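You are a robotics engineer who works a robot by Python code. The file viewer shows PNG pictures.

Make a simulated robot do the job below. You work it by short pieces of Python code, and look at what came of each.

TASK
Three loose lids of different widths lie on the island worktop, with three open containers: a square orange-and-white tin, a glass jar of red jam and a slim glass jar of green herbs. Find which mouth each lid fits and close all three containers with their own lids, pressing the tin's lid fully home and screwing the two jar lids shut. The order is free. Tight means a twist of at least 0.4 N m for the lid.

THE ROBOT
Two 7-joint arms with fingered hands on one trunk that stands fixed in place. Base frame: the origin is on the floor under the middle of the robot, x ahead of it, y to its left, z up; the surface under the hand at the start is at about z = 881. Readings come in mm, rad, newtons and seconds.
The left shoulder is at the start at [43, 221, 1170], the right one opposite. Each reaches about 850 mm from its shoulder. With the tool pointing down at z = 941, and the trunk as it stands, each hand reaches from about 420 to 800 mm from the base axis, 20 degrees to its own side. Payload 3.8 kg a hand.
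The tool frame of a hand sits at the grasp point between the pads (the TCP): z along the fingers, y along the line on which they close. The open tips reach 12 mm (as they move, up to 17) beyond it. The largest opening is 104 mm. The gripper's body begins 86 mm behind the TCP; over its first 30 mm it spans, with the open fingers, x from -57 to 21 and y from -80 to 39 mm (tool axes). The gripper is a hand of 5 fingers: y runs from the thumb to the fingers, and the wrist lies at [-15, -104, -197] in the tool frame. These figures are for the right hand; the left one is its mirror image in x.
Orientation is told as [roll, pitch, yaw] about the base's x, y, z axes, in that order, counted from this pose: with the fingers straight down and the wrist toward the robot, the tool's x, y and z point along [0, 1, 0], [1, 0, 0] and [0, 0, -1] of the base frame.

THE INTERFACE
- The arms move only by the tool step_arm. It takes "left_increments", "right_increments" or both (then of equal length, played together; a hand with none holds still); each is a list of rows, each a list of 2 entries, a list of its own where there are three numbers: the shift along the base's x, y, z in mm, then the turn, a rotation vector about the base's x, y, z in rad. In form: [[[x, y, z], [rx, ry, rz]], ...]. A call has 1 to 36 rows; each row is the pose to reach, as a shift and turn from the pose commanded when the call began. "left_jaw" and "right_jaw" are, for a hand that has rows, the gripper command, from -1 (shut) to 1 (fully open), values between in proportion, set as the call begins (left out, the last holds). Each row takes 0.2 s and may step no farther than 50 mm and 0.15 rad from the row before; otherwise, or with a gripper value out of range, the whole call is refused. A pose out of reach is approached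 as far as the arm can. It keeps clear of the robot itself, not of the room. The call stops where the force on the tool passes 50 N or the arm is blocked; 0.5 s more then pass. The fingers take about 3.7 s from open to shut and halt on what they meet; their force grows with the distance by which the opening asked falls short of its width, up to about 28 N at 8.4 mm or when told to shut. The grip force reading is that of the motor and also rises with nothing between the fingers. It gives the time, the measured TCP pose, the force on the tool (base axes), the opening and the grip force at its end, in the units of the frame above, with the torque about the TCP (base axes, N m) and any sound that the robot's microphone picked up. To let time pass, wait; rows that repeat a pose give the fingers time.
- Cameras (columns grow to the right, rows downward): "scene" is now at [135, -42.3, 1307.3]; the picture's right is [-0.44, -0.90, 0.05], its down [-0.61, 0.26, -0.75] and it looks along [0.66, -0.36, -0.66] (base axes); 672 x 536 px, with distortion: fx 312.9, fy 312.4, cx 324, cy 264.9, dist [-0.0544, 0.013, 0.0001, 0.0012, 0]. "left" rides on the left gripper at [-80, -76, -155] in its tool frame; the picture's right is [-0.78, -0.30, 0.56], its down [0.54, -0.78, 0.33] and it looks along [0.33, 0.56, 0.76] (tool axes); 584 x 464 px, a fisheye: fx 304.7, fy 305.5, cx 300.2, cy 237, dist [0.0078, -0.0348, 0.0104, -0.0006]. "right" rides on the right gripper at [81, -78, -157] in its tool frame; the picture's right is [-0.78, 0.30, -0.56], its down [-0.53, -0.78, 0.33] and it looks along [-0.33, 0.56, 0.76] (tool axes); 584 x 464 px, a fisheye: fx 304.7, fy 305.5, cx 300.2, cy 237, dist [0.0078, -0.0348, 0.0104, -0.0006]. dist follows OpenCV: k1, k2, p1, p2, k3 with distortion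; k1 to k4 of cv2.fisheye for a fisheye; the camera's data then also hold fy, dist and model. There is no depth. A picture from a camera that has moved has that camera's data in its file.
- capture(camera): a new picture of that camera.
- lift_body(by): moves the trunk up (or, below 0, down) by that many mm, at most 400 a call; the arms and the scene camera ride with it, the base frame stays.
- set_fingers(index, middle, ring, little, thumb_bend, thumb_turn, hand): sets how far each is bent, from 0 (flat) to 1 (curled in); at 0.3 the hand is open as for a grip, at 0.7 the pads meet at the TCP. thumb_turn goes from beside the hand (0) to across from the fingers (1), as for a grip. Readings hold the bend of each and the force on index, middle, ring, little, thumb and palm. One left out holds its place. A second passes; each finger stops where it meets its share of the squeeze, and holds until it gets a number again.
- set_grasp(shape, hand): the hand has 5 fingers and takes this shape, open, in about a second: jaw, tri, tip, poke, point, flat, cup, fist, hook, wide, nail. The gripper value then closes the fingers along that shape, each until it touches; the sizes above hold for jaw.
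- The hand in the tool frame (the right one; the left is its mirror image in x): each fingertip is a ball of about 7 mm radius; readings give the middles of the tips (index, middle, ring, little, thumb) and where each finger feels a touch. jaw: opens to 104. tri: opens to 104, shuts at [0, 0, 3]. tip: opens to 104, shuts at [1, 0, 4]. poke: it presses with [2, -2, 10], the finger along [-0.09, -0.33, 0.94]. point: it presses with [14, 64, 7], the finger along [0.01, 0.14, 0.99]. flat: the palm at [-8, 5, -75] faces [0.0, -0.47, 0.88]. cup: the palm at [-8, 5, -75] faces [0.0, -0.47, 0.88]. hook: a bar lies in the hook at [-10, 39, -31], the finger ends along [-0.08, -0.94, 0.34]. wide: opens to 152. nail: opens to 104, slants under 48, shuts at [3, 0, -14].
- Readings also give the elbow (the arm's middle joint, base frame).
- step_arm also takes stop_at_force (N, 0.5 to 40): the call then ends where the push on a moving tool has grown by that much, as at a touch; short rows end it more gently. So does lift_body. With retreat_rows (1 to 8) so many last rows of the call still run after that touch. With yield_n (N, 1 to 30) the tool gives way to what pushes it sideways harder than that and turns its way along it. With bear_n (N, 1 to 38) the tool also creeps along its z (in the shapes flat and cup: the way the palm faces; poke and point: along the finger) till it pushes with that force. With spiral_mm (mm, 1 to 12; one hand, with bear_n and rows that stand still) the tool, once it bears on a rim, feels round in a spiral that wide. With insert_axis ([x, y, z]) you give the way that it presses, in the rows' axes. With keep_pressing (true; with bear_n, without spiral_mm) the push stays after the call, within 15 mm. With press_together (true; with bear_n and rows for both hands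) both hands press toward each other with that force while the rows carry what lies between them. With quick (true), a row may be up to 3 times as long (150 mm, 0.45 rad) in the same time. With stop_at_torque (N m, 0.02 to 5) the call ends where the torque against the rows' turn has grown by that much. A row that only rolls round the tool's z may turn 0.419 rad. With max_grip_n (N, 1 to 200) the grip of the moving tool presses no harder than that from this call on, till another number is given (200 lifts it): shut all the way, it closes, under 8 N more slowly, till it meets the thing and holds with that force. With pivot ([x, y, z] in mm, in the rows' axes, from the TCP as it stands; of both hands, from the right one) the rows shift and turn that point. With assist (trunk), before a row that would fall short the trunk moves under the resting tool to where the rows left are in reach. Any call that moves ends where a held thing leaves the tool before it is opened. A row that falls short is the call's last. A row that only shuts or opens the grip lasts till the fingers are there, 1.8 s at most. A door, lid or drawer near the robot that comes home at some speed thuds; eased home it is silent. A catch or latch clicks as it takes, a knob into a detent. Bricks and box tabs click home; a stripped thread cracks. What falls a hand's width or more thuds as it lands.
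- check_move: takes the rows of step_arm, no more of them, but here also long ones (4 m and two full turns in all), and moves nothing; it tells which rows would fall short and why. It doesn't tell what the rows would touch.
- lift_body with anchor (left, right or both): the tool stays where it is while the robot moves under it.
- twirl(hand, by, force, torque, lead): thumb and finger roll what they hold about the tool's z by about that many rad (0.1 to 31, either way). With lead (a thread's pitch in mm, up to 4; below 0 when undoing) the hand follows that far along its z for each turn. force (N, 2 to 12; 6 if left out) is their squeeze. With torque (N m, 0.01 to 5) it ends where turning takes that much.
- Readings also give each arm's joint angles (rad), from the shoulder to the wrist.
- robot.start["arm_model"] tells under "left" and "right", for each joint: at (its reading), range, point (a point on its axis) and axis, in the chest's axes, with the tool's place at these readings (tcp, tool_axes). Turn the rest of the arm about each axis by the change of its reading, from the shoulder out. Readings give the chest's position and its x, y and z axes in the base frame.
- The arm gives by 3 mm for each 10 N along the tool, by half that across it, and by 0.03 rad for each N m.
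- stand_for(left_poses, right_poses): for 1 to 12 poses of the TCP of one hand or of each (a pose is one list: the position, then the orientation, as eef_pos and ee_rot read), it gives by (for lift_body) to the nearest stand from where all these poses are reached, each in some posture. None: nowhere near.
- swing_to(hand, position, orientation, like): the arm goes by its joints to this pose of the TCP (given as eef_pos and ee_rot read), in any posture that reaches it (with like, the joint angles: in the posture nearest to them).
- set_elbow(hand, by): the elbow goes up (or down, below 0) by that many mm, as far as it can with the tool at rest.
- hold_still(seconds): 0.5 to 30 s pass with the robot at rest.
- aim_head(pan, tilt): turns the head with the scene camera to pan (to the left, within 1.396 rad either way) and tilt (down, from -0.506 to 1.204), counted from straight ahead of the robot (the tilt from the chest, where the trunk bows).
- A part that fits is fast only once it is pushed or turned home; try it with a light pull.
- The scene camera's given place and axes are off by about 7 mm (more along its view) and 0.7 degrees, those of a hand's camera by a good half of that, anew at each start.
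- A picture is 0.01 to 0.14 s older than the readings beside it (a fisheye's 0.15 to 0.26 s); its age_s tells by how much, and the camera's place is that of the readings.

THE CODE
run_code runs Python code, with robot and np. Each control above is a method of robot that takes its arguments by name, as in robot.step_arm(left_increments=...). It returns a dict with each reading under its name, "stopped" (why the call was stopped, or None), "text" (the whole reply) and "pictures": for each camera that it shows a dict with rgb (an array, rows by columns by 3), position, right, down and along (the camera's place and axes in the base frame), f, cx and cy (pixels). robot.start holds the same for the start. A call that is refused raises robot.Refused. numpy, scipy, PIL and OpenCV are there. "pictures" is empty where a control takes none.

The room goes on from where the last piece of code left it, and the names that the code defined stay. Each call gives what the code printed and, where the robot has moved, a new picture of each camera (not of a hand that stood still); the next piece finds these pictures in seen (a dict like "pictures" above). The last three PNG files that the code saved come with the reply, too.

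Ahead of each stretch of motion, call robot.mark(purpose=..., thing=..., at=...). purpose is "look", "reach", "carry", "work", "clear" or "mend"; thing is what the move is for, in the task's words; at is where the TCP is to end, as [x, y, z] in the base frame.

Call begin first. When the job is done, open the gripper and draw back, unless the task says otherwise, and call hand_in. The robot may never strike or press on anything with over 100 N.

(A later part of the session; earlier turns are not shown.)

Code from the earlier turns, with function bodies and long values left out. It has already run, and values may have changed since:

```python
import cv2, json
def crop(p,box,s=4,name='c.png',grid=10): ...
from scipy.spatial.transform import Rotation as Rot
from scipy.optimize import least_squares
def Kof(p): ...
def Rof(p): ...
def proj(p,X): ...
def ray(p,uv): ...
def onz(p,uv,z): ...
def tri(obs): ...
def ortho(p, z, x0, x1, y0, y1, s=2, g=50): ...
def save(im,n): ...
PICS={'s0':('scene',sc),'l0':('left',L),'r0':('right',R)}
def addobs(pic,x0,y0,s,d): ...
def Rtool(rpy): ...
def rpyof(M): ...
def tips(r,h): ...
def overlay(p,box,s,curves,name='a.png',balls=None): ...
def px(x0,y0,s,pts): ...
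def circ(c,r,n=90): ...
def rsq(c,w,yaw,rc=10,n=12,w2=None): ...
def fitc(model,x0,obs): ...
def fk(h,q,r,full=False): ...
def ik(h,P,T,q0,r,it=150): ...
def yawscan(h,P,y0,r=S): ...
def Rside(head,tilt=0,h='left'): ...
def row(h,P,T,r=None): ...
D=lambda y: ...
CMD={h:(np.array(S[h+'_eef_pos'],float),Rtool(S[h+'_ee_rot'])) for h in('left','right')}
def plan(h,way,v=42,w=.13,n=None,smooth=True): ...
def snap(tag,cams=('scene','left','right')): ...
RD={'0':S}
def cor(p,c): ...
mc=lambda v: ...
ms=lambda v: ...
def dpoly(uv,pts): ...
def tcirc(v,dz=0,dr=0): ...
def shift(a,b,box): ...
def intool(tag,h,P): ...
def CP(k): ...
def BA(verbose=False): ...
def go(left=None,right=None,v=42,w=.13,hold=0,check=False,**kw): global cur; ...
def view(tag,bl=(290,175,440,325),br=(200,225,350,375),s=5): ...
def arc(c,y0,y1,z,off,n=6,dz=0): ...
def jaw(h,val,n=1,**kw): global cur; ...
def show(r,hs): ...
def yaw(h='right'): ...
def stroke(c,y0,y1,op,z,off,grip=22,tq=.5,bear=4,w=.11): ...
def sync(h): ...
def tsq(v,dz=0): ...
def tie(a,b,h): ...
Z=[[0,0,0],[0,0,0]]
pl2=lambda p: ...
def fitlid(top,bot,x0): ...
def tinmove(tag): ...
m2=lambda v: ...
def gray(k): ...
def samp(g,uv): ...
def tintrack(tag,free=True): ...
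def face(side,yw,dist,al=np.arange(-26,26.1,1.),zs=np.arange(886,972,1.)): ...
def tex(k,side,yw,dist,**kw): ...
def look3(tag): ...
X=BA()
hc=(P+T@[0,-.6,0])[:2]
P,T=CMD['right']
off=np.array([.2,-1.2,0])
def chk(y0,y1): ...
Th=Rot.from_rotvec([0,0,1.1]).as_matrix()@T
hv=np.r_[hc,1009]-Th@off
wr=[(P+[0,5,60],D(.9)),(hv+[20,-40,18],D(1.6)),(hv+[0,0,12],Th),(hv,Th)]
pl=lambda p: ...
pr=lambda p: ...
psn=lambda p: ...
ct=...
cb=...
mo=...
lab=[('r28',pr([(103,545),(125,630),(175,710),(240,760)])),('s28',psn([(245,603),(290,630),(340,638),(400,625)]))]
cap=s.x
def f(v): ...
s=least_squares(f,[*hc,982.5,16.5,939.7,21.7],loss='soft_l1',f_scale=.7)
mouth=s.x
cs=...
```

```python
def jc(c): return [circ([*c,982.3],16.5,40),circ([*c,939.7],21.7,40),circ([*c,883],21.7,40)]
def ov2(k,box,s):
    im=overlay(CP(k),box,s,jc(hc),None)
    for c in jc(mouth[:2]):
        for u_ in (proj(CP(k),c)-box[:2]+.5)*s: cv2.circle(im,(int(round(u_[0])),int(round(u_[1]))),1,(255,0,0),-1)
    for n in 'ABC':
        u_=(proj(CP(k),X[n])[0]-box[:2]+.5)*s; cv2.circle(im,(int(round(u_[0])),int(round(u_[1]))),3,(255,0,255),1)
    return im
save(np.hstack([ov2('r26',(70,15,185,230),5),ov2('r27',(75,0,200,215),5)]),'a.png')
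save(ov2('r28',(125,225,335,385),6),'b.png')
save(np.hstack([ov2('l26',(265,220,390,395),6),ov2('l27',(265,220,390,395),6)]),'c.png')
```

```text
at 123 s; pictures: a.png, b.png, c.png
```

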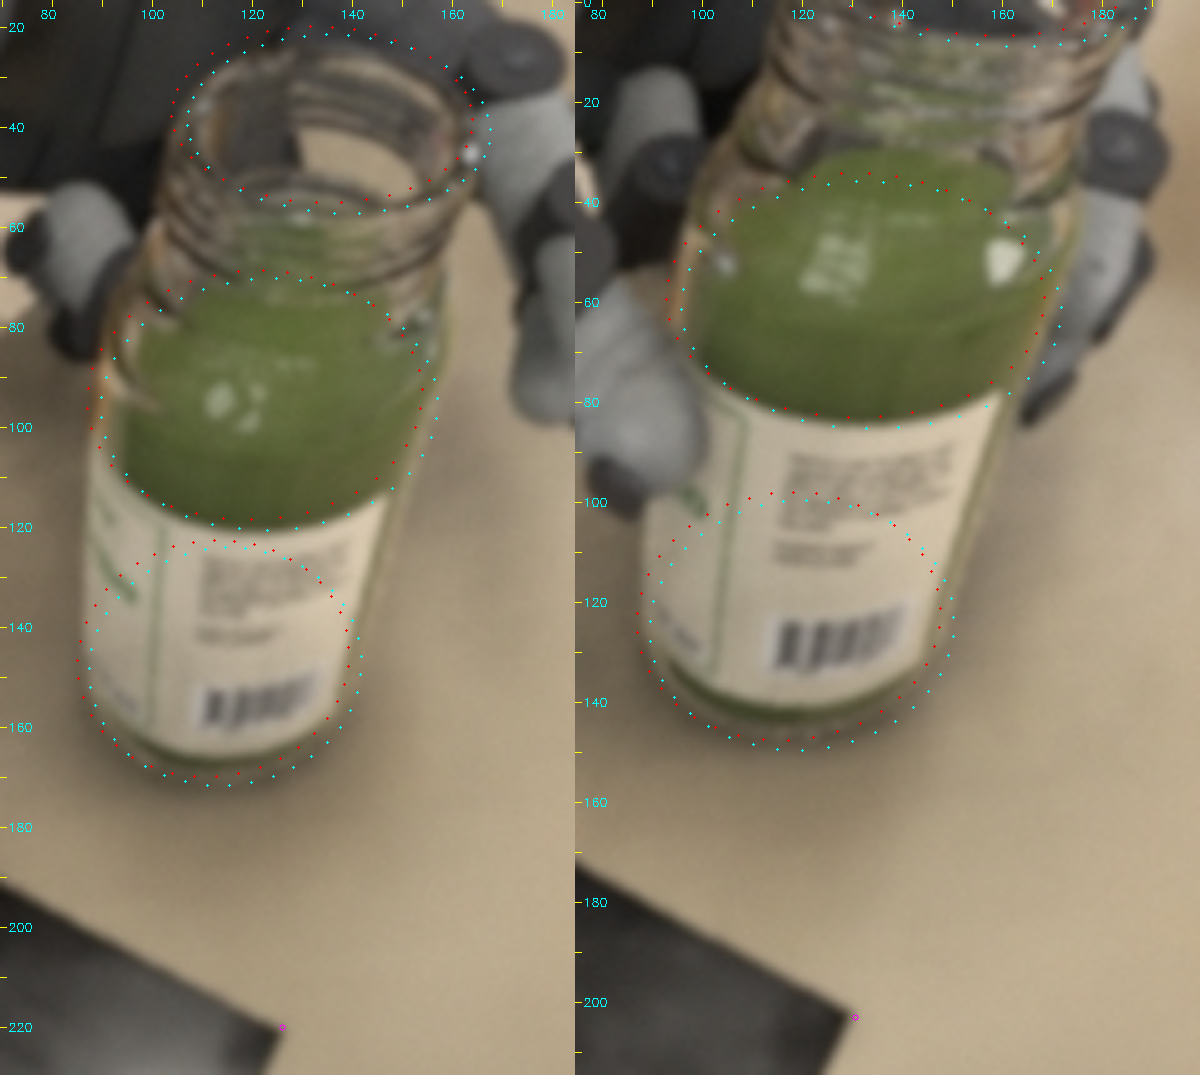

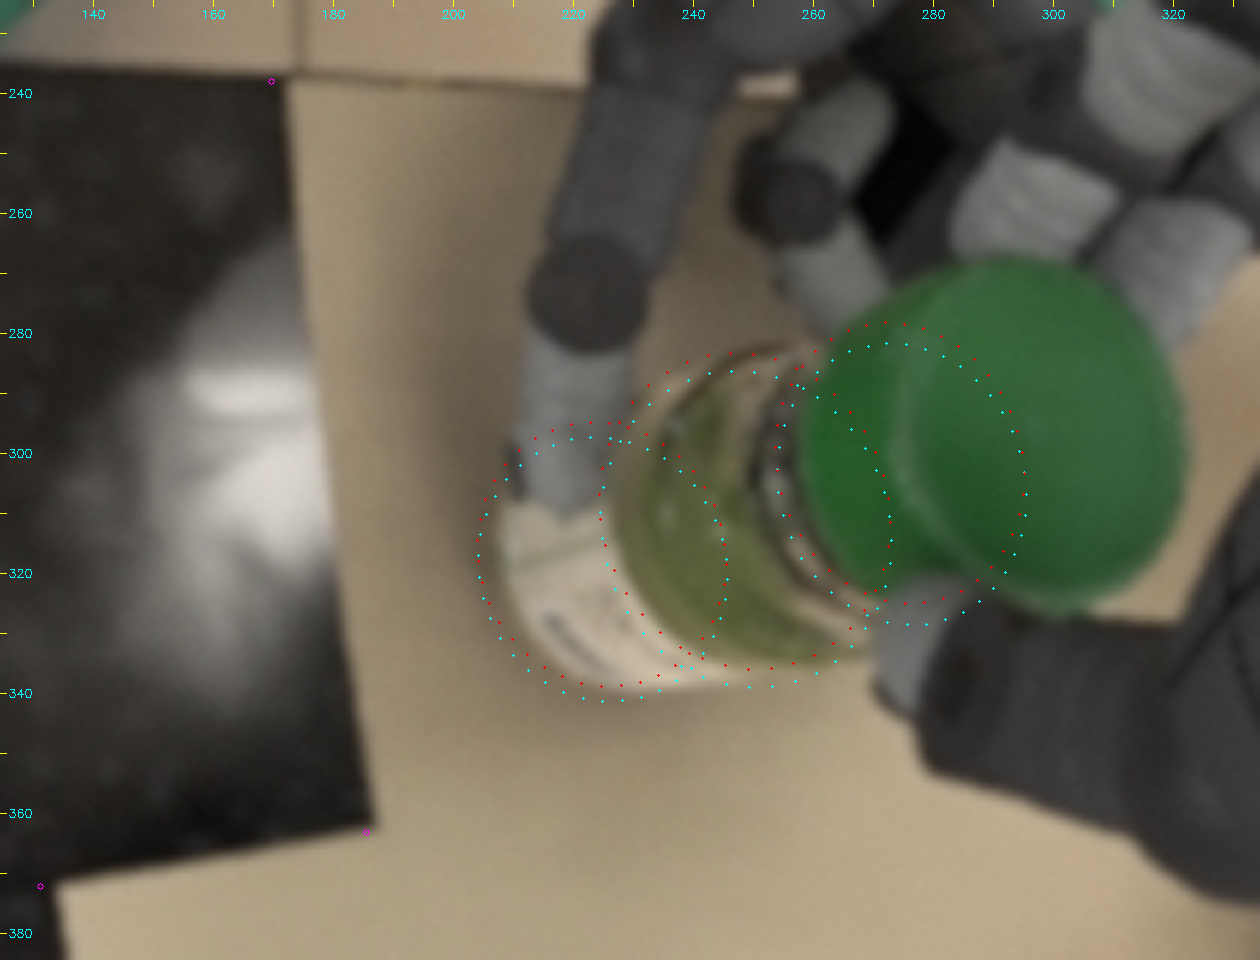

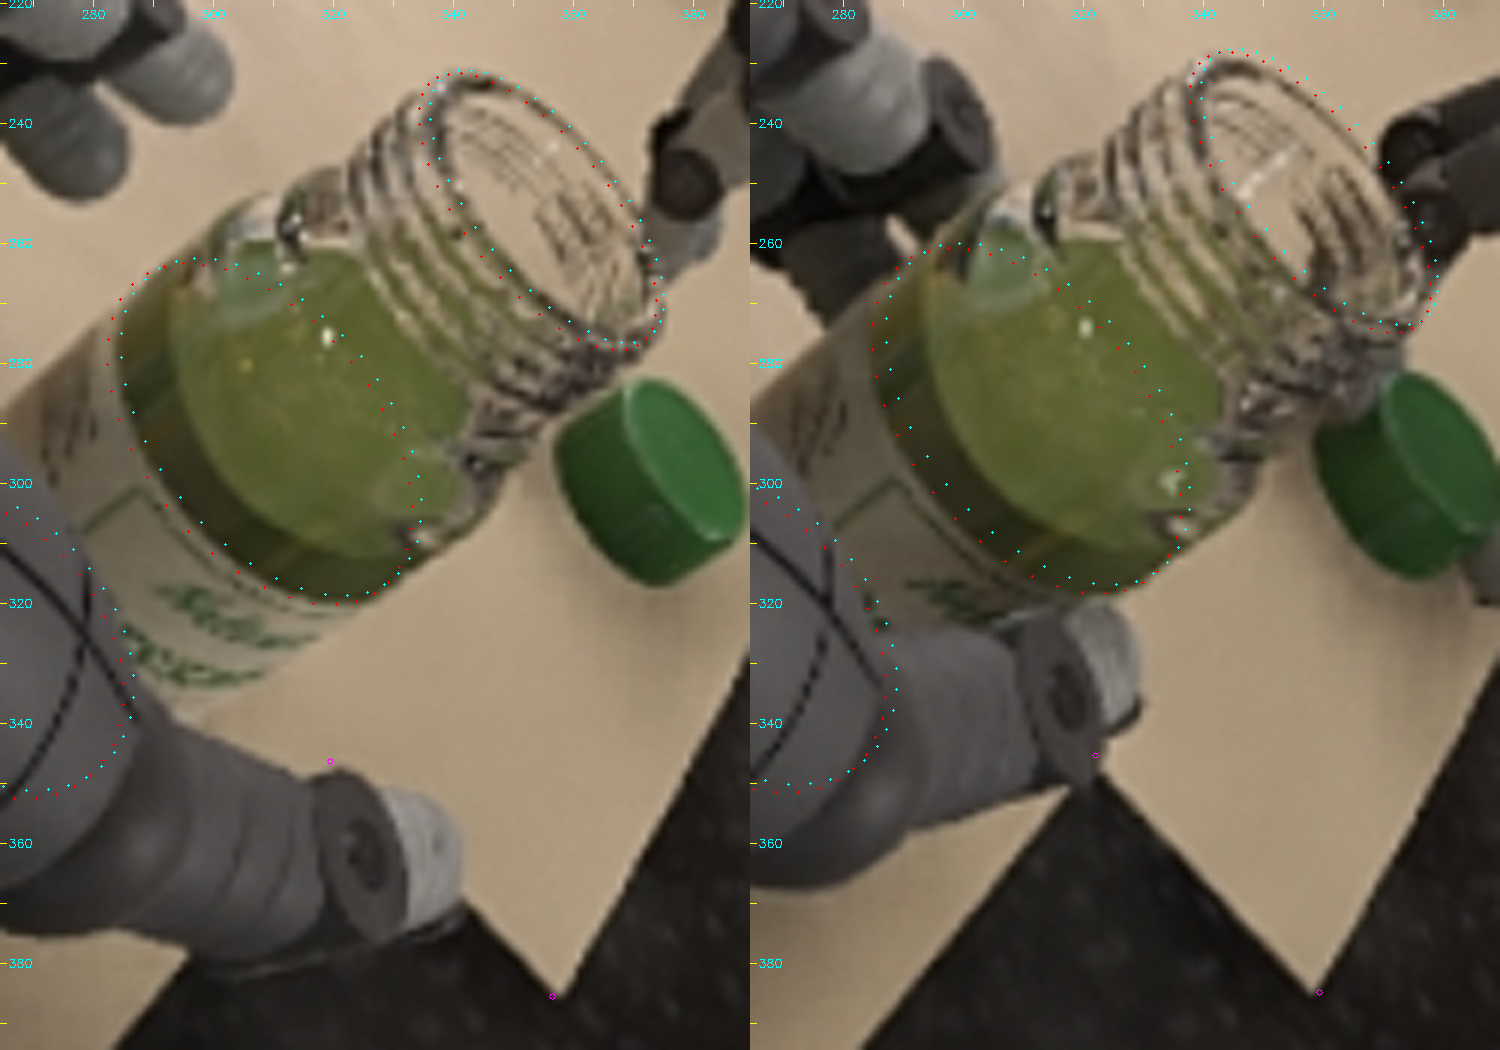

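```python
sync('right'); P,T=CMD['right']
Tc=Rot.from_rotvec([.008,-.008,0]).as_matrix()@T; tgt=np.array([516.9,-197.1])
robot.mark(purpose='carry',thing='green cap onto the herb jar',at=[516.9,-197.1,988])
r=go(None,[(np.r_[tgt,1004],Tc),(np.r_[tgt,1000.5],Tc)],v=2); sync('right')
e=tgt-CMD['right'][0][:2]; t2=CMD['right'][0][:2]+.6*e
r=go(None,[(np.r_[t2,999.3],CMD['right'][1]),(np.r_[t2,982],CMD['right'][1])],v=1.2,stop_at_force=2.2)
view('29',(290,195,420,325),(205,235,335,365),5.5)
```

```text
t 124.8 stopped: None
  right eef_pos=[517.3, -198.6, 997.8] ee_rot=[-0.009, -0.006, 1.803] force=[0.3, -0.4, -0.1] moment=[-0.02, -0.04, 0.0] opening=28.4 finger forces=[9.5, 7.9, 0.0, 0.0, 16.8, 0.0]
  > right_touch: [[8.0, 16.2, 3.8], [-5.9, 17.1, 3.8], -, -, [-0.1, -21.6, 2.2]]
t 128.9 stopped: stopped in row 18 (right hand): the force on the tool changed by as much as was asked; the commanded pose now lies on the row's line, as far along as the tool got
  right eef_pos=[516.4, -198.2, 984.1] ee_rot=[-0.009, -0.006, 1.803] force=[-0.5, -0.1, 1.6] moment=[0.06, -0.01, -0.01] opening=28.4 finger forces=[9.9, 7.9, 0.0, 0.0, 16.8, 0.1]
  > right_touch: [[8.1, 16.1, 4.2], [-5.8, 16.6, 4.2], -, -, [-0.2, -20.6, 2.7]]
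at 129 s; pictures: scene, right, b.png
```

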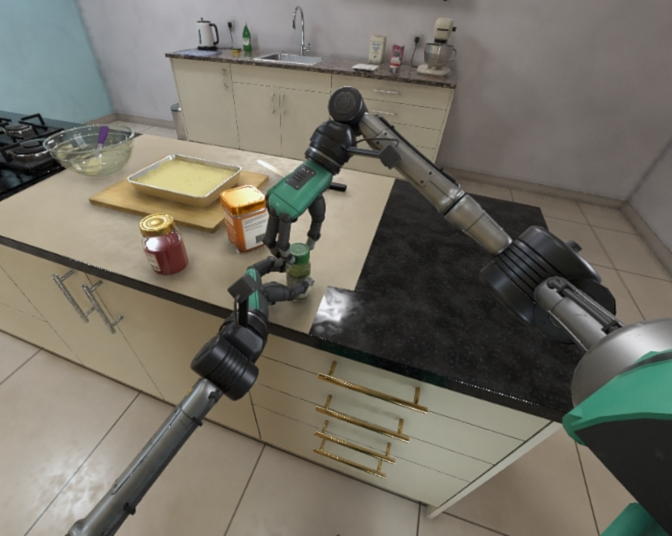

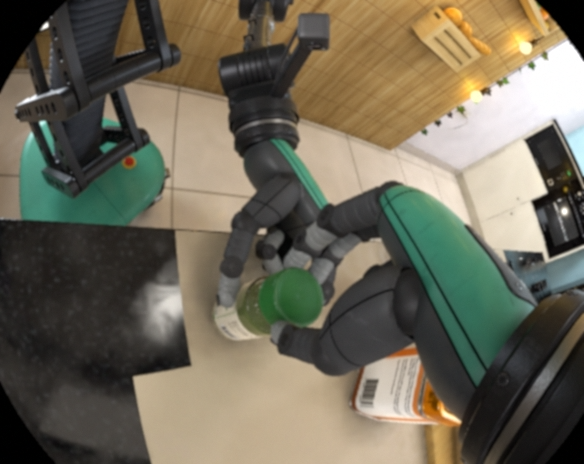

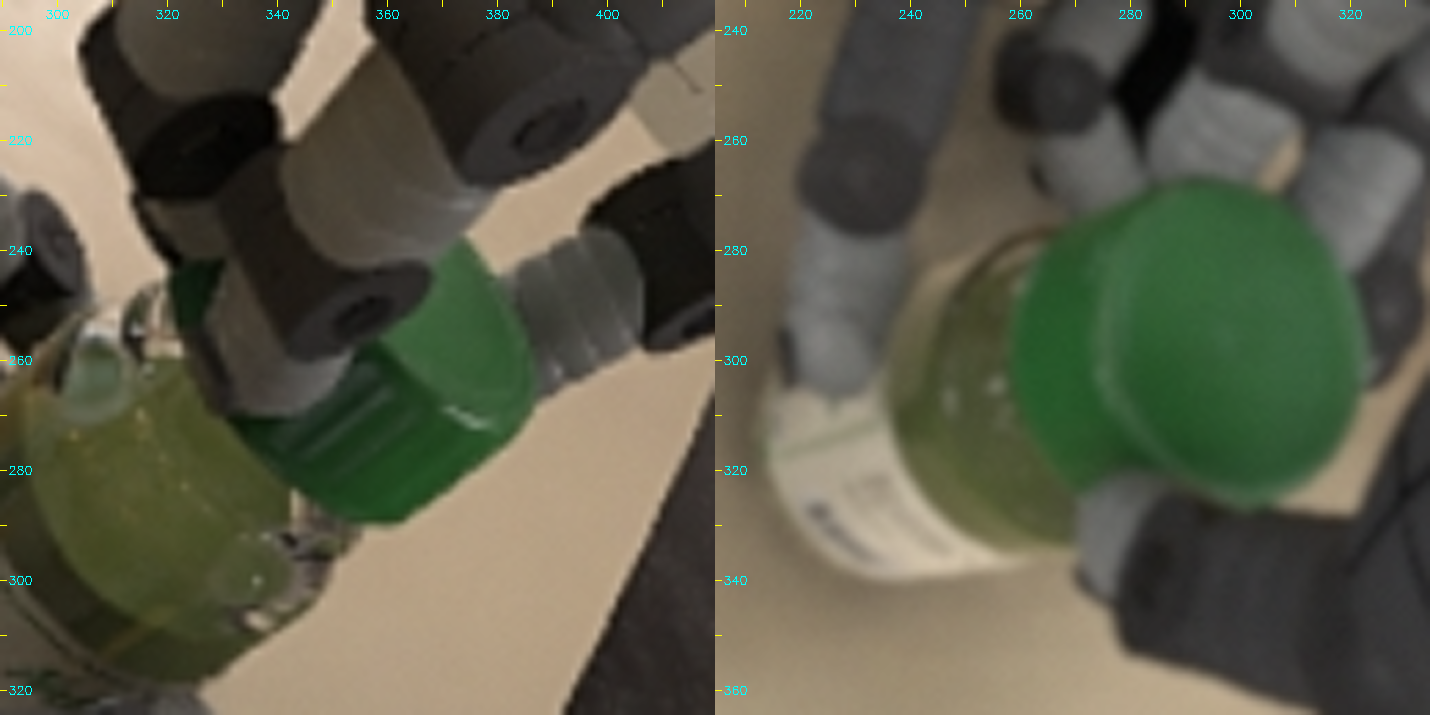

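```python
sync('right'); P,T=CMD['right']; off=np.array([1.0,-1.9,0]); ch=(P+T@off)[:2]; print(ch)
robot.mark(purpose='work',thing='screw the green cap onto the herb jar',at=[516,-201,982])
r=go(None,arc(ch,1.8,-1.7,P[2],off,14),w=.115,bear_n=3.5,stop_at_torque=.4)
show(r,['left']); print(r['right_joint angles'])
view('30',(270,195,420,345),(195,225,345,375),5)
```

```text
[ 515.864 -200.279]
t 135.8 stopped: None
  right eef_pos=[513.6, -201.4, 982.5] ee_rot=[0.002, 0.0, -1.704] force=[0.7, 1.9, 3.9] moment=[0.02, -0.04, 0.04] opening=27.9 finger forces=[9.7, 8.0, 0.0, 0.0, 18.8, 0.0]
  > right_touch: [[8.0, 15.3, 3.9], [-5.9, 17.6, 4.3], -, -, [0.6, -21.0, 2.7]]
t 135.8 stopped: None
  left eef_pos=[516.2, -199.2, 930.8] ee_rot=[-1.321, 0.001, 0.271] force=[-0.6, -1.8, 0.3] moment=[-0.01, -0.02, -0.03] opening=31.3 finger forces=[10.5, 11.4, 0.1, 0.0, 22.9, 0.0]
  > left_touch: [[-7.8, 18.7, 4.1], [9.3, 18.9, 3.6], -, -, [0.1, -22.1, 3.2]]
[1.868, 0.546, -1.784, 1.541, 1.419, -2.032, 2.616]
at 136 s; pictures: scene, right, b.png
```

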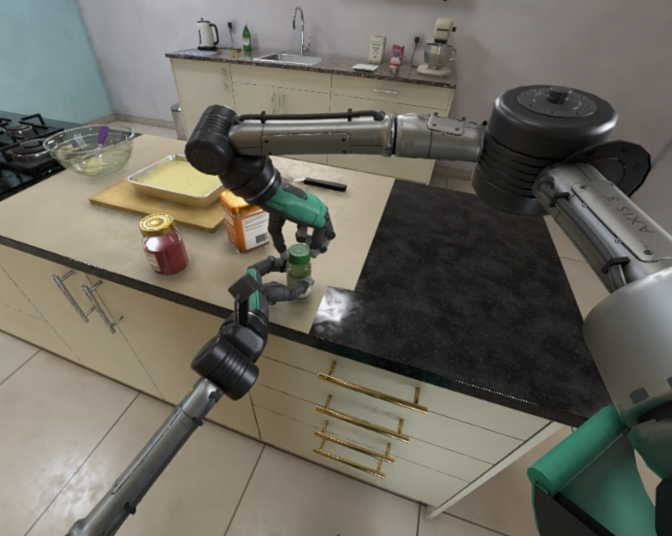

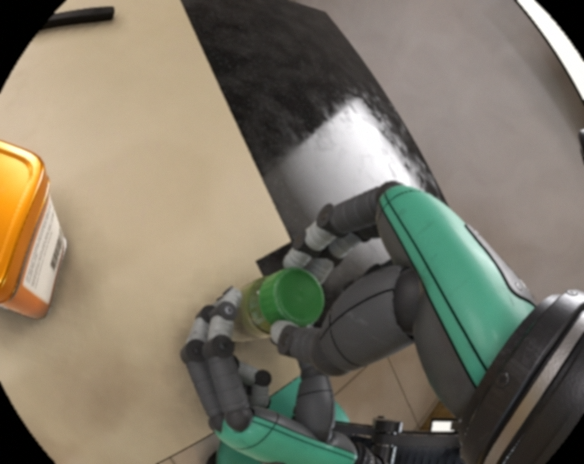

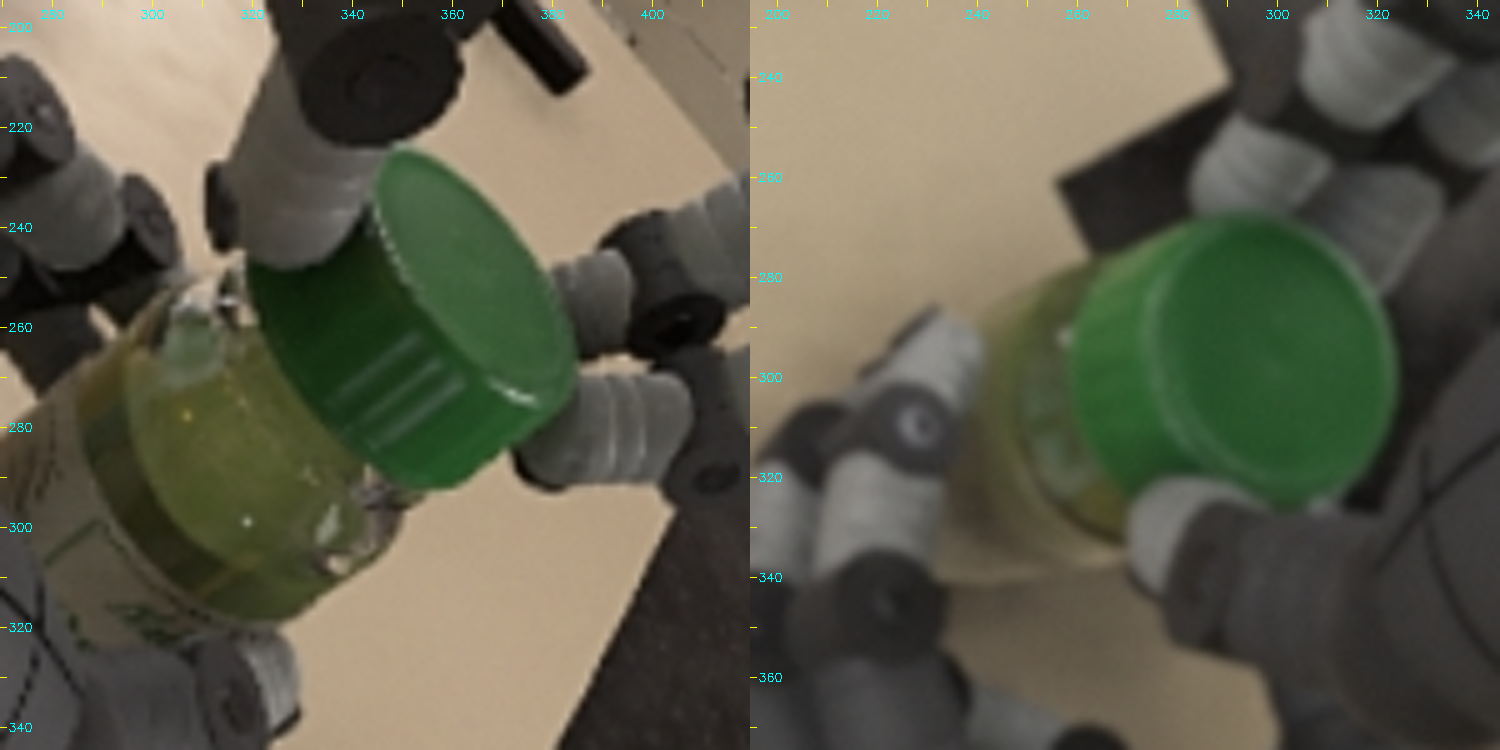

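```python
robot.mark(purpose='work',thing='screw the green cap tight',at=[516.5,-200,979.5])
r=jaw('right',.02); sync('right')
ch=np.array([515.9,-199.9]); off=np.array([0,-.8,0])
r=go(None,arc(ch,yaw(),1.2,980.5,off,6),w=.135); sync('right')
r=jaw('right',-1,2,max_grip_n=28); sync('right')
tp=np.array([r['right_touch'][i] for i in(0,1,4)],float)[:,:2]
off=np.r_[least_squares(lambda c:np.r_[np.linalg.norm(tp-c,axis=1)-19.3,c[0]*.5],[0,0]).x,0]; P,T=CMD['right']; ch=(P+T@off)[:2]; print(off,ch)
r=go(None,arc(ch,1.2,-1.5,P[2],off,12),w=.085,bear_n=3,stop_at_torque=.45)
show(r,['left'])
view('31',(270,195,420,345),(195,225,345,375),5)
```

```text
t 137.5 stopped: None
  right eef_pos=[515.8, -200.2, 980.6] ee_rot=[0.001, 0.0, -1.701] force=[0.3, 0.7, 0.7] moment=[-0.02, 0.03, 0.0] opening=52.4 finger forces=[0.0, 0.0, 0.1, 0.0, 0.0, 0.1]
  > left_mean force: [-0.51, -0.74, 0.08]
  > right_mean force: [0.24, 0.69, 1.11]
t 142.5 stopped: None
  right eef_pos=[515.3, -199.7, 981.6] ee_rot=[-0.004, 0.001, 1.201] force=[-0.1, 0.1, 0.7] moment=[0.0, 0.0, -0.05] opening=52.7 finger forces=[0.0, 0.0, 0.0, 0.0, 0.1, 0.0]
t 144.2 stopped: None
  right eef_pos=[515.1, -199.0, 981.7] ee_rot=[-0.004, 0.001, 1.199] force=[0.3, 1.9, 1.0] moment=[0.06, -0.01, 0.05] opening=29.2 finger forces=[10.6, 8.4, 0.0, 0.0, 17.2, 0.0]
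  > left_mean force: [0.14, -0.93, 0.78]
  > right_mean force: [0.27, 0.91, 0.11]
  > right_touch: [[7.2, 17.7, 5.0], [-7.9, 17.0, 4.2], -, -, [0.2, -19.8, 2.9]]
[ 0.256 -0.435  0.   ] [ 514.703 -199.312]
t 150.0 stopped: stopped in row 20 (right hand): the torque grew by the amount asked; the commanded pose is now the measured one
  right eef_pos=[517.1, -199.0, 980.4] ee_rot=[0.01, -0.008, -0.338] force=[1.4, 1.1, 2.3] moment=[0.0, 0.0, 0.42] opening=24.9 finger forces=[15.9, 13.2, 0.1, 0.1, 24.5, 0.0]
  > right_touch: [[7.4, 16.1, 3.7], [-7.4, 18.2, 4.0], -, -, [1.0, -19.9, 3.1]]
t 150.0 stopped: stopped in row 20 (right hand): the torque grew by the amount asked; the commanded pose is now the measured one
  left eef_pos=[517.2, -200.3, 930.0] ee_rot=[-1.322, 0.0, 0.244] force=[1.2, 0.1, 1.5] moment=[0.05, -0.08, -0.41] opening=31.0 finger forces=[11.8, 13.3, 0.1, 0.0, 25.0, 0.1]
  > left_touch: [[-9.8, 19.6, 4.2], [8.9, 21.3, 4.3], -, -, [0.0, -22.8, 3.7]]
at 150 s; pictures: scene, right, b.png
```

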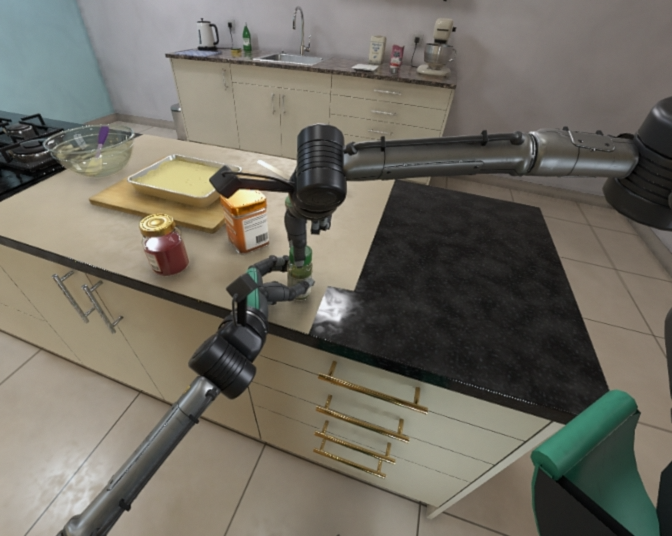

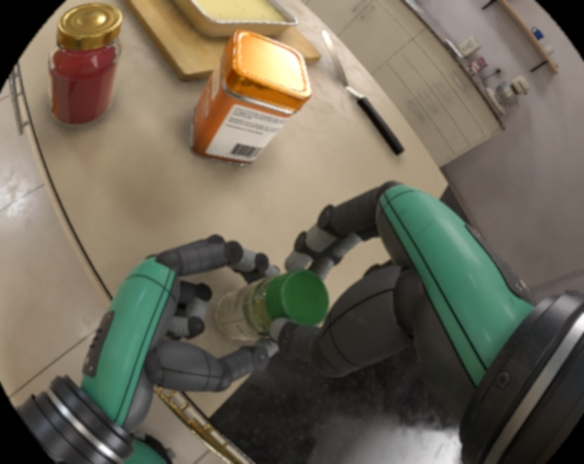

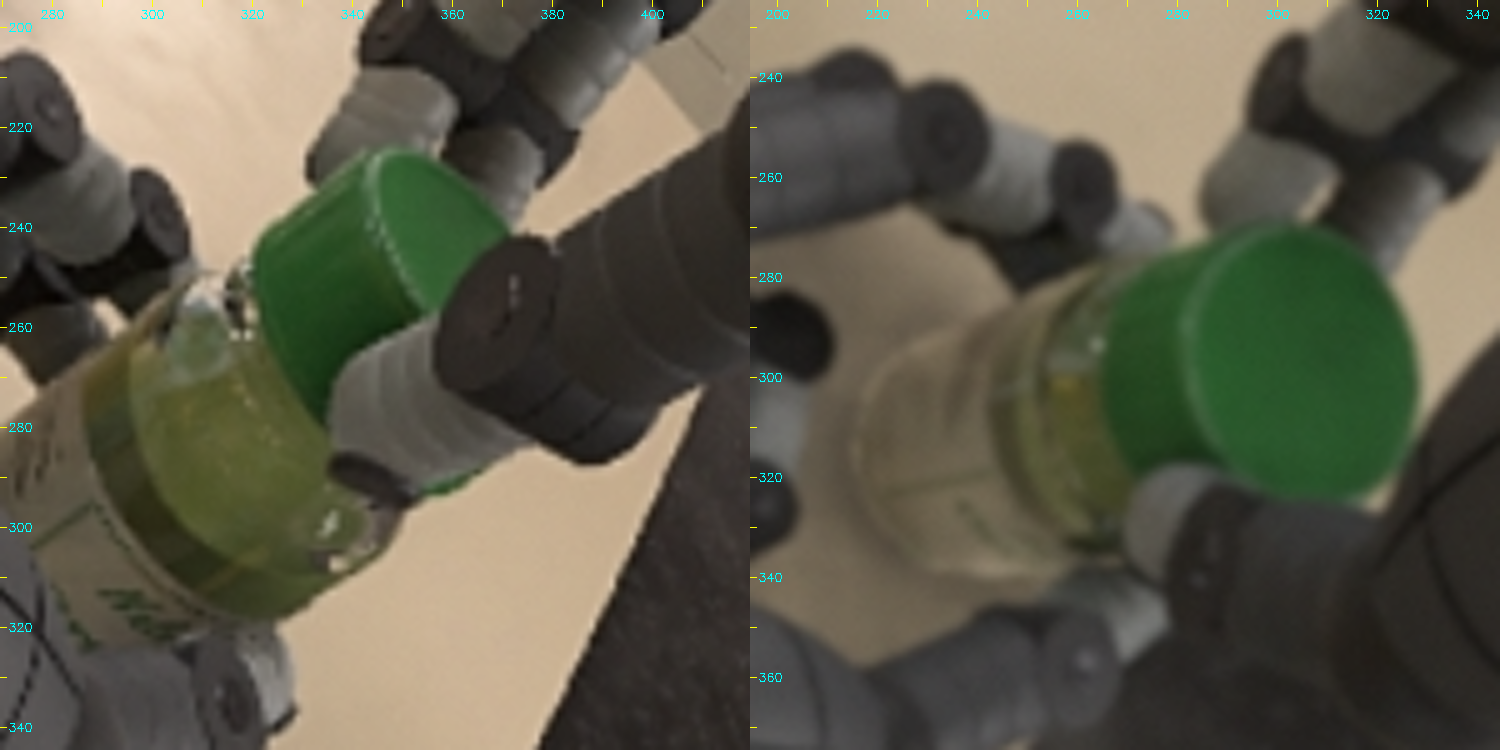

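```python
sync('right'); P,T=CMD['right']
r=go(None,[(P,Rot.from_rotvec([0,0,-.15]).as_matrix()@T)],w=.025,hold=2,stop_at_torque=.2)
show(r,['left']); print(r['right_joint angles'],r['right_elbow'])
view('32',(270,195,420,345),(195,225,345,375),5)
```

```text
t 152.5 stopped: None
  right eef_pos=[516.2, -197.4, 981.5] ee_rot=[0.011, 0.003, -0.492] force=[0.0, 4.5, 1.7] moment=[0.15, 0.07, 0.28] opening=26.0 finger forces=[15.4, 13.7, 0.0, 0.1, 27.5, 0.0]
  > left_mean force: [-0.76, -5.32, 0.66]
  > right_mean force: [0.69, 4.1, 1.23]
  > right_touch: [[7.5, 16.1, 4.8], [-8.1, 17.2, 3.9], -, -, [1.9, -19.9, 2.7]]
t 152.5 stopped: None
  left eef_pos=[516.4, -202.4, 930.3] ee_rot=[-1.322, -0.005, 0.249] force=[-1.1, -5.1, 0.3] moment=[0.08, -0.11, -0.26] opening=30.9 finger forces=[10.2, 12.1, 0.0, 0.0, 21.8, 0.0]
  > left_mean force: [-0.76, -5.32, 0.66]
  > left_touch: [[-8.5, 19.2, 2.4], [8.6, 19.6, 3.0], -, -, [-1.2, -19.8, 2.0]]
  > right_mean force: [0.69, 4.1, 1.23]
[1.997, 0.922, -1.892, 2.035, 1.058, -1.442, 1.662] [237.5, -435.9, 1221.7]
at 152 s; pictures: scene, right, b.png
```

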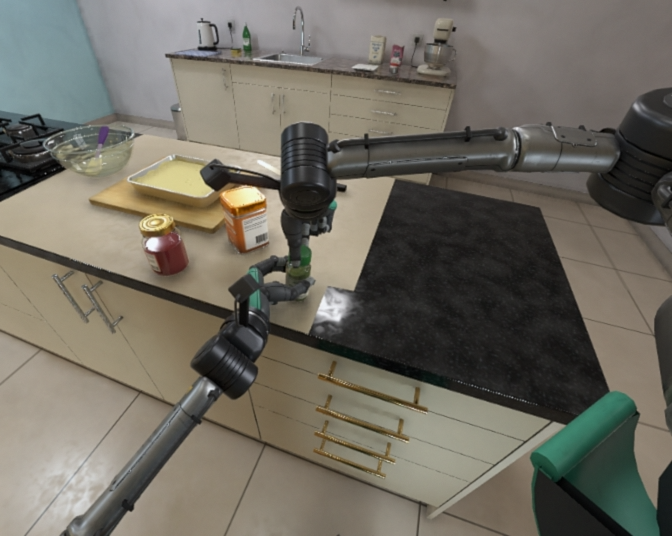

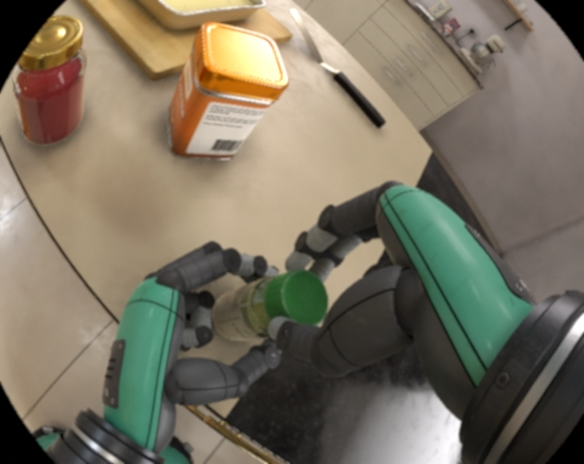

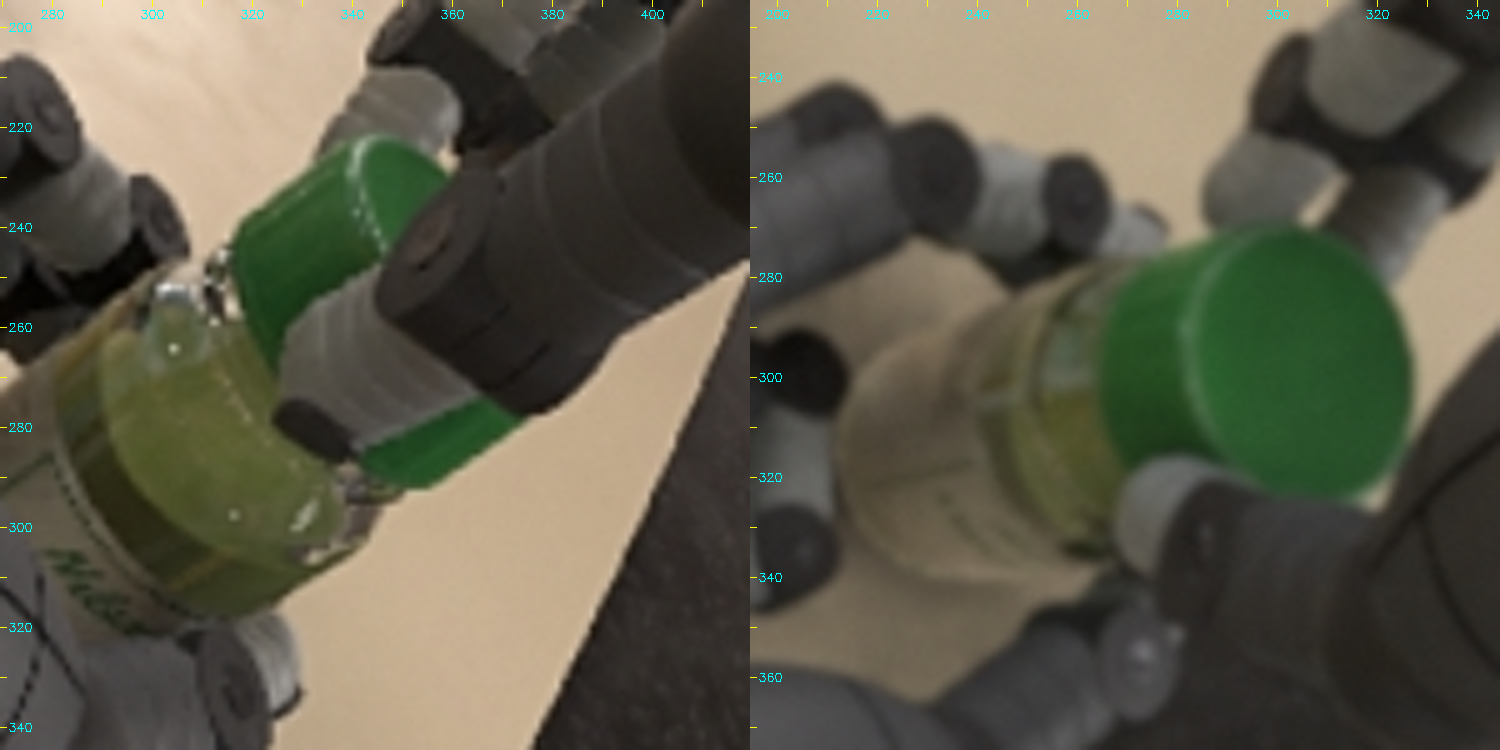

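```python
robot.mark(purpose='mend',thing='hold the herb jar more firmly',at=[516.5,-198.8,930.5])
r=jaw('left',0.); show(r,['right']); RD['x']=r
c3=np.array(r['right_eef_pos'])+Rtool(r['right_ee_rot'])@[0,-.6,51]; e=intool('x','left',c3); print('jar in left',e)
sync('left'); P,T=CMD['left']; d=T@[0,e[1]+.7,e[2]-3.5]; d[2]=0; print(d)
r=go([(P+d,T)],None,hold=9,left_jaw=-1,max_grip_n=200); show(r,['right'])
view('33',(270,195,420,345),(195,225,345,375),5)
```

```text
t 154.8 stopped: None
  left eef_pos=[514.7, -202.6, 929.7] ee_rot=[-1.32, -0.009, 0.242] force=[-0.3, 0.1, 0.0] moment=[0.03, -0.02, 0.0] opening=51.2 finger forces=[0.1, 0.0, 0.0, 0.0, 0.1, 0.0]
  > left_mean force: [0.58, -0.8, 0.5]
  > right_mean force: [-0.12, 1.44, 1.4]
t 154.8 stopped: None
  right eef_pos=[517.0, -201.7, 980.7] ee_rot=[0.01, 0.001, -0.498] force=[0.6, 0.5, 0.5] moment=[0.06, 0.04, 0.03] opening=25.4 finger forces=[14.3, 13.9, 0.1, 0.0, 26.2, 0.0]
  > left_mean force: [0.58, -0.8, 0.5]
  > right_mean force: [-0.12, 1.44, 1.4]
  > right_touch: [[6.2, 16.3, 3.8], [-8.3, 18.3, 3.6], -, -, [2.1, -19.7, 3.5]]
jar in left [ 0.3    2.312 -1.098]
[1.846 5.044 0.   ]
t 157.2 stopped: None
  left eef_pos=[516.7, -194.3, 929.9] ee_rot=[-1.323, 0.004, 0.258] force=[-0.5, -0.6, 0.1] moment=[0.01, -0.01, 0.02] opening=28.9 finger forces=[14.6, 13.3, 0.0, 0.0, 28.9, 0.0]
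  > left_mean force: [-0.08, -0.93, 0.29]
  > left_touch: [[-8.7, 17.6, 4.6], [8.8, 17.7, 3.5], -, -, [-0.7, -24.8, 3.0]]
  > right_mean force: [0.27, 0.92, 0.73]
t 157.2 stopped: None
  right eef_pos=[517.0, -201.5, 980.7] ee_rot=[0.01, 0.001, -0.5] force=[0.6, 0.5, 0.1] moment=[0.04, 0.0, -0.08] opening=25.7 finger forces=[13.7, 15.6, 0.1, 0.1, 27.4, 0.0]
  > left_mean force: [-0.08, -0.93, 0.29]
  > right_mean force: [0.27, 0.92, 0.73]
  > right_touch: [[5.5, 15.6, 4.7], [-8.3, 18.0, 4.3], -, -, [0.2, -18.8, 2.3]]
at 157 s; pictures: scene, left, b.png
```

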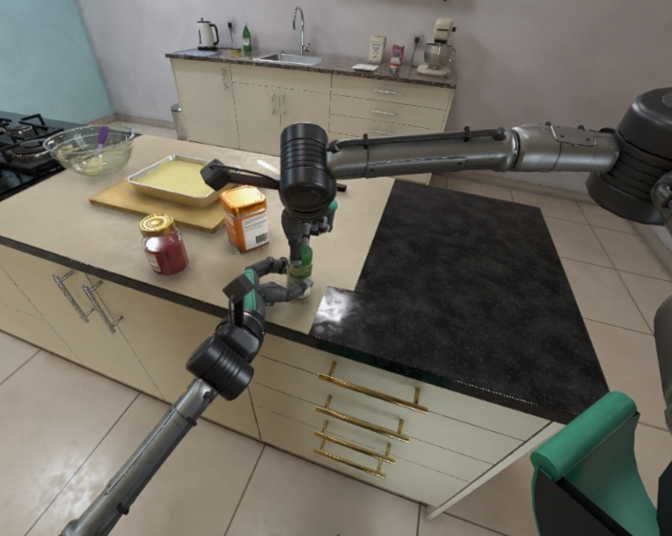

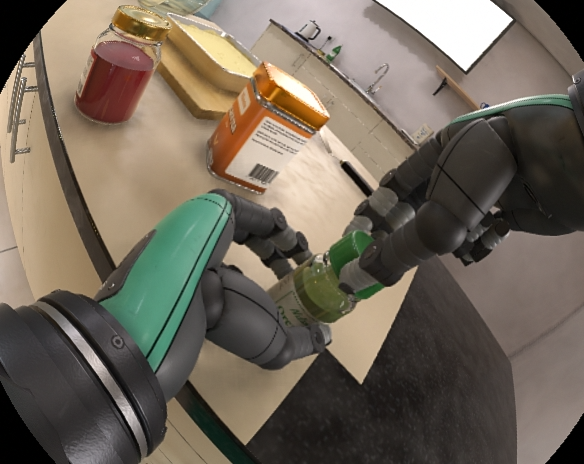

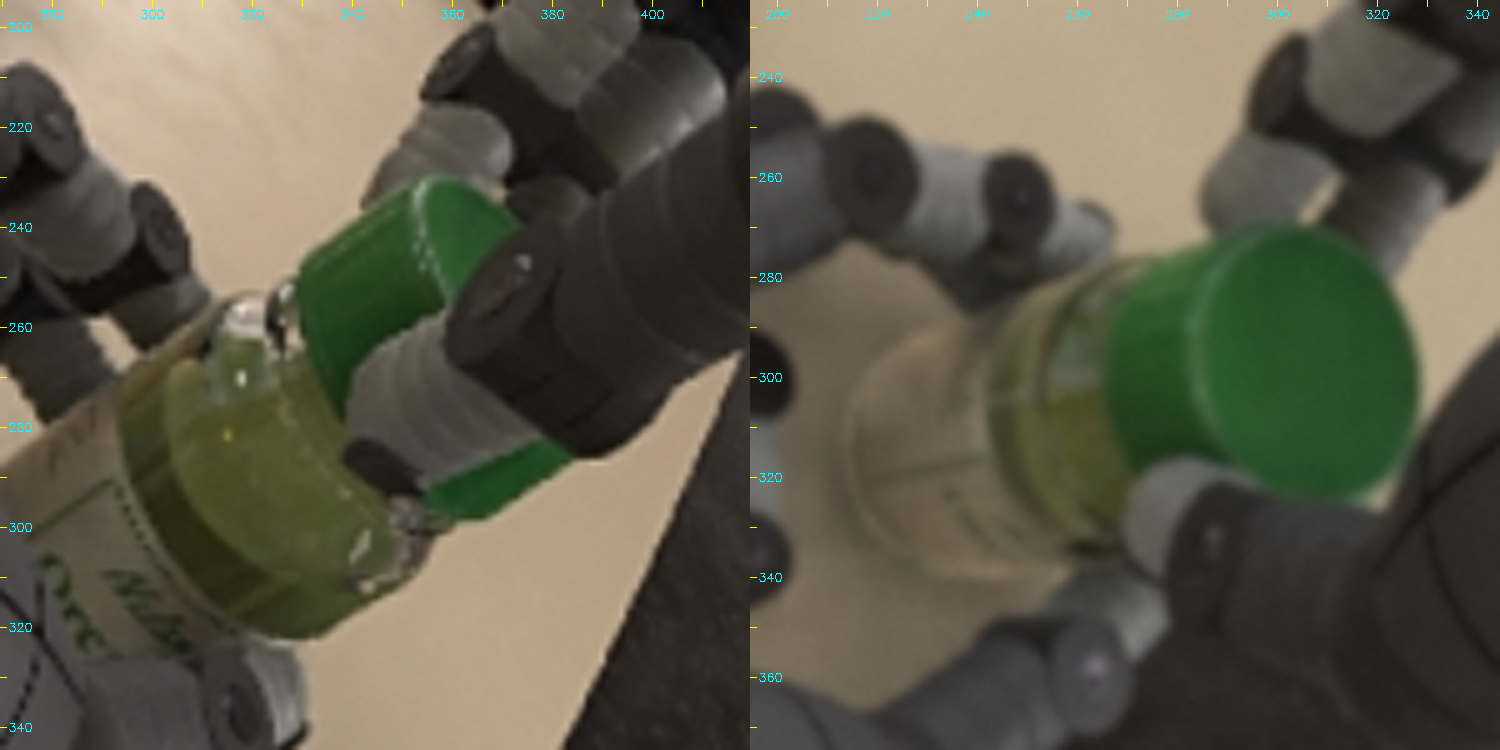

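```python
robot.mark(purpose='work',thing='screw the green cap tight',at=[517,-201,979.5])
rows=[Z]*4+[[[0,0,0],[0,0,-.04*k]] for k in range(1,11)]
r=robot.step_arm(right_increments=rows,bear_n=13,stop_at_torque=.62); cur=r; show(r,['right','left']); sync('right')
view('34',(270,195,420,345),(195,225,345,375),5)
```

```text
t 160.4 stopped: None
  right eef_pos=[517.5, -198.5, 979.4] ee_rot=[0.014, -0.005, -0.879] force=[1.6, 2.1, 12.8] moment=[-0.01, 0.0, 0.4] opening=26.9 finger forces=[11.9, 17.9, 0.0, 0.0, 29.1, 0.1]
  left eef_pos=[514.9, -195.6, 931.3] ee_rot=[-1.325, 0.001, 0.248] force=[0.9, -4.1, 0.7] moment=[0.01, 0.0, -0.35] opening=28.4 finger forces=[14.6, 13.7, 0.0, 0.1, 28.5, 0.0]
  > left_touch: [[-6.8, 17.6, 4.7], [9.9, 18.4, 4.9], -, -, [0.4, -23.1, 2.3]]
  > right_touch: [[6.4, 14.4, 2.8], [-8.0, 19.2, 2.8], -, -, [-4.4, -19.8, 1.9]]
at 160 s; pictures: scene, right, b.png
```

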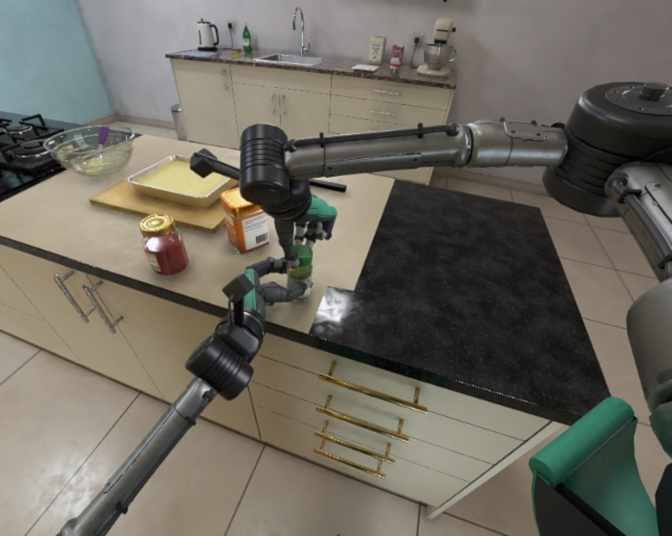

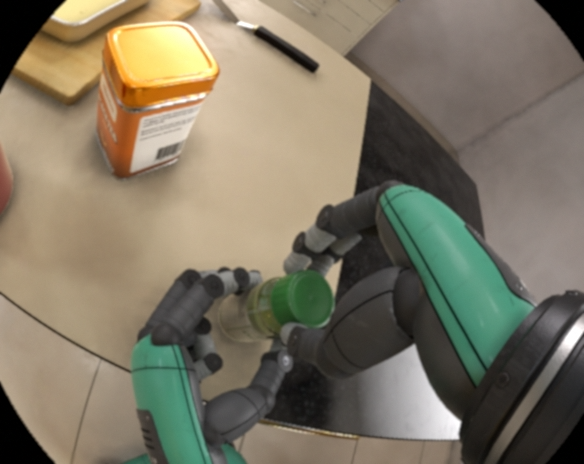

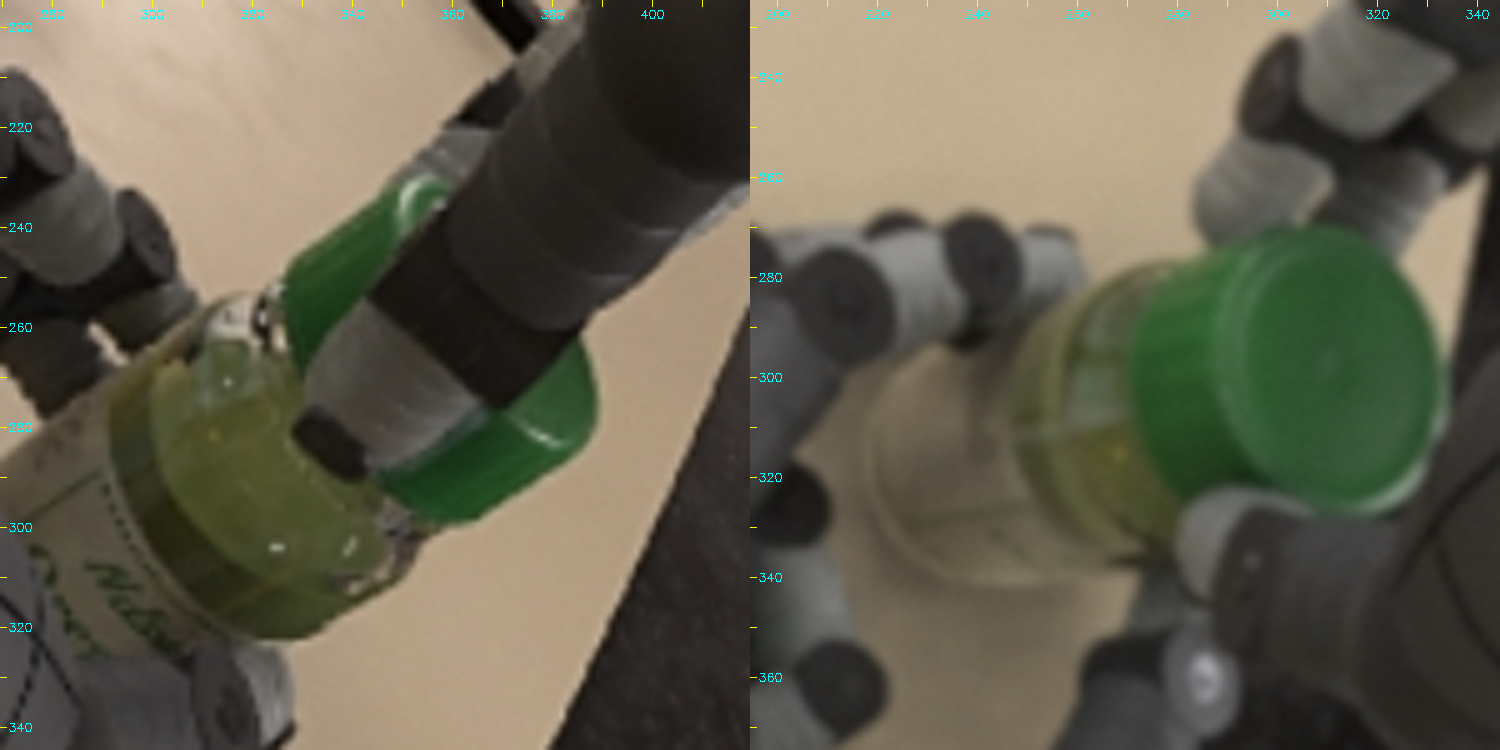

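```python
robot.mark(purpose='mend',thing='centre the grip on the green cap',at=[515.5,-200.5,980.5])
r=jaw('right',.02); sync('right'); show(r,['left'])
snap('35')
a=crop(PICS['r35'][1],(245,250,345,350),7,None);b=crop(PICS['l35'][1],(300,210,400,310),7,None);save(np.hstack([a,b]),'a.png')
```

```text
t 163.0 stopped: None
  right eef_pos=[519.6, -198.1, 980.2] ee_rot=[0.017, -0.006, -0.867] force=[0.5, -0.3, 0.1] moment=[-0.01, -0.05, -0.01] opening=52.7 finger forces=[0.0, 0.0, 0.2, 0.0, 0.0, 0.1]
  > left_mean force: [0.05, -0.46, 0.61]
  > right_mean force: [-0.01, 0.36, 0.4]
t 163.0 stopped: None
  left eef_pos=[517.3, -194.6, 929.7] ee_rot=[-1.323, 0.005, 0.258] force=[0.0, 0.2, 0.2] moment=[-0.05, 0.0, 0.02] opening=28.9 finger forces=[15.0, 13.6, 0.1, 0.0, 28.4, 0.0]
  > left_mean force: [0.05, -0.46, 0.61]
  > left_touch: [[-6.5, 18.2, 4.6], [9.3, 18.1, 5.3], -, -, [-0.1, -24.0, 1.8]]
  > right_mean force: [-0.01, 0.36, 0.4]
at 163 s; pictures: scene, right, a.png
```

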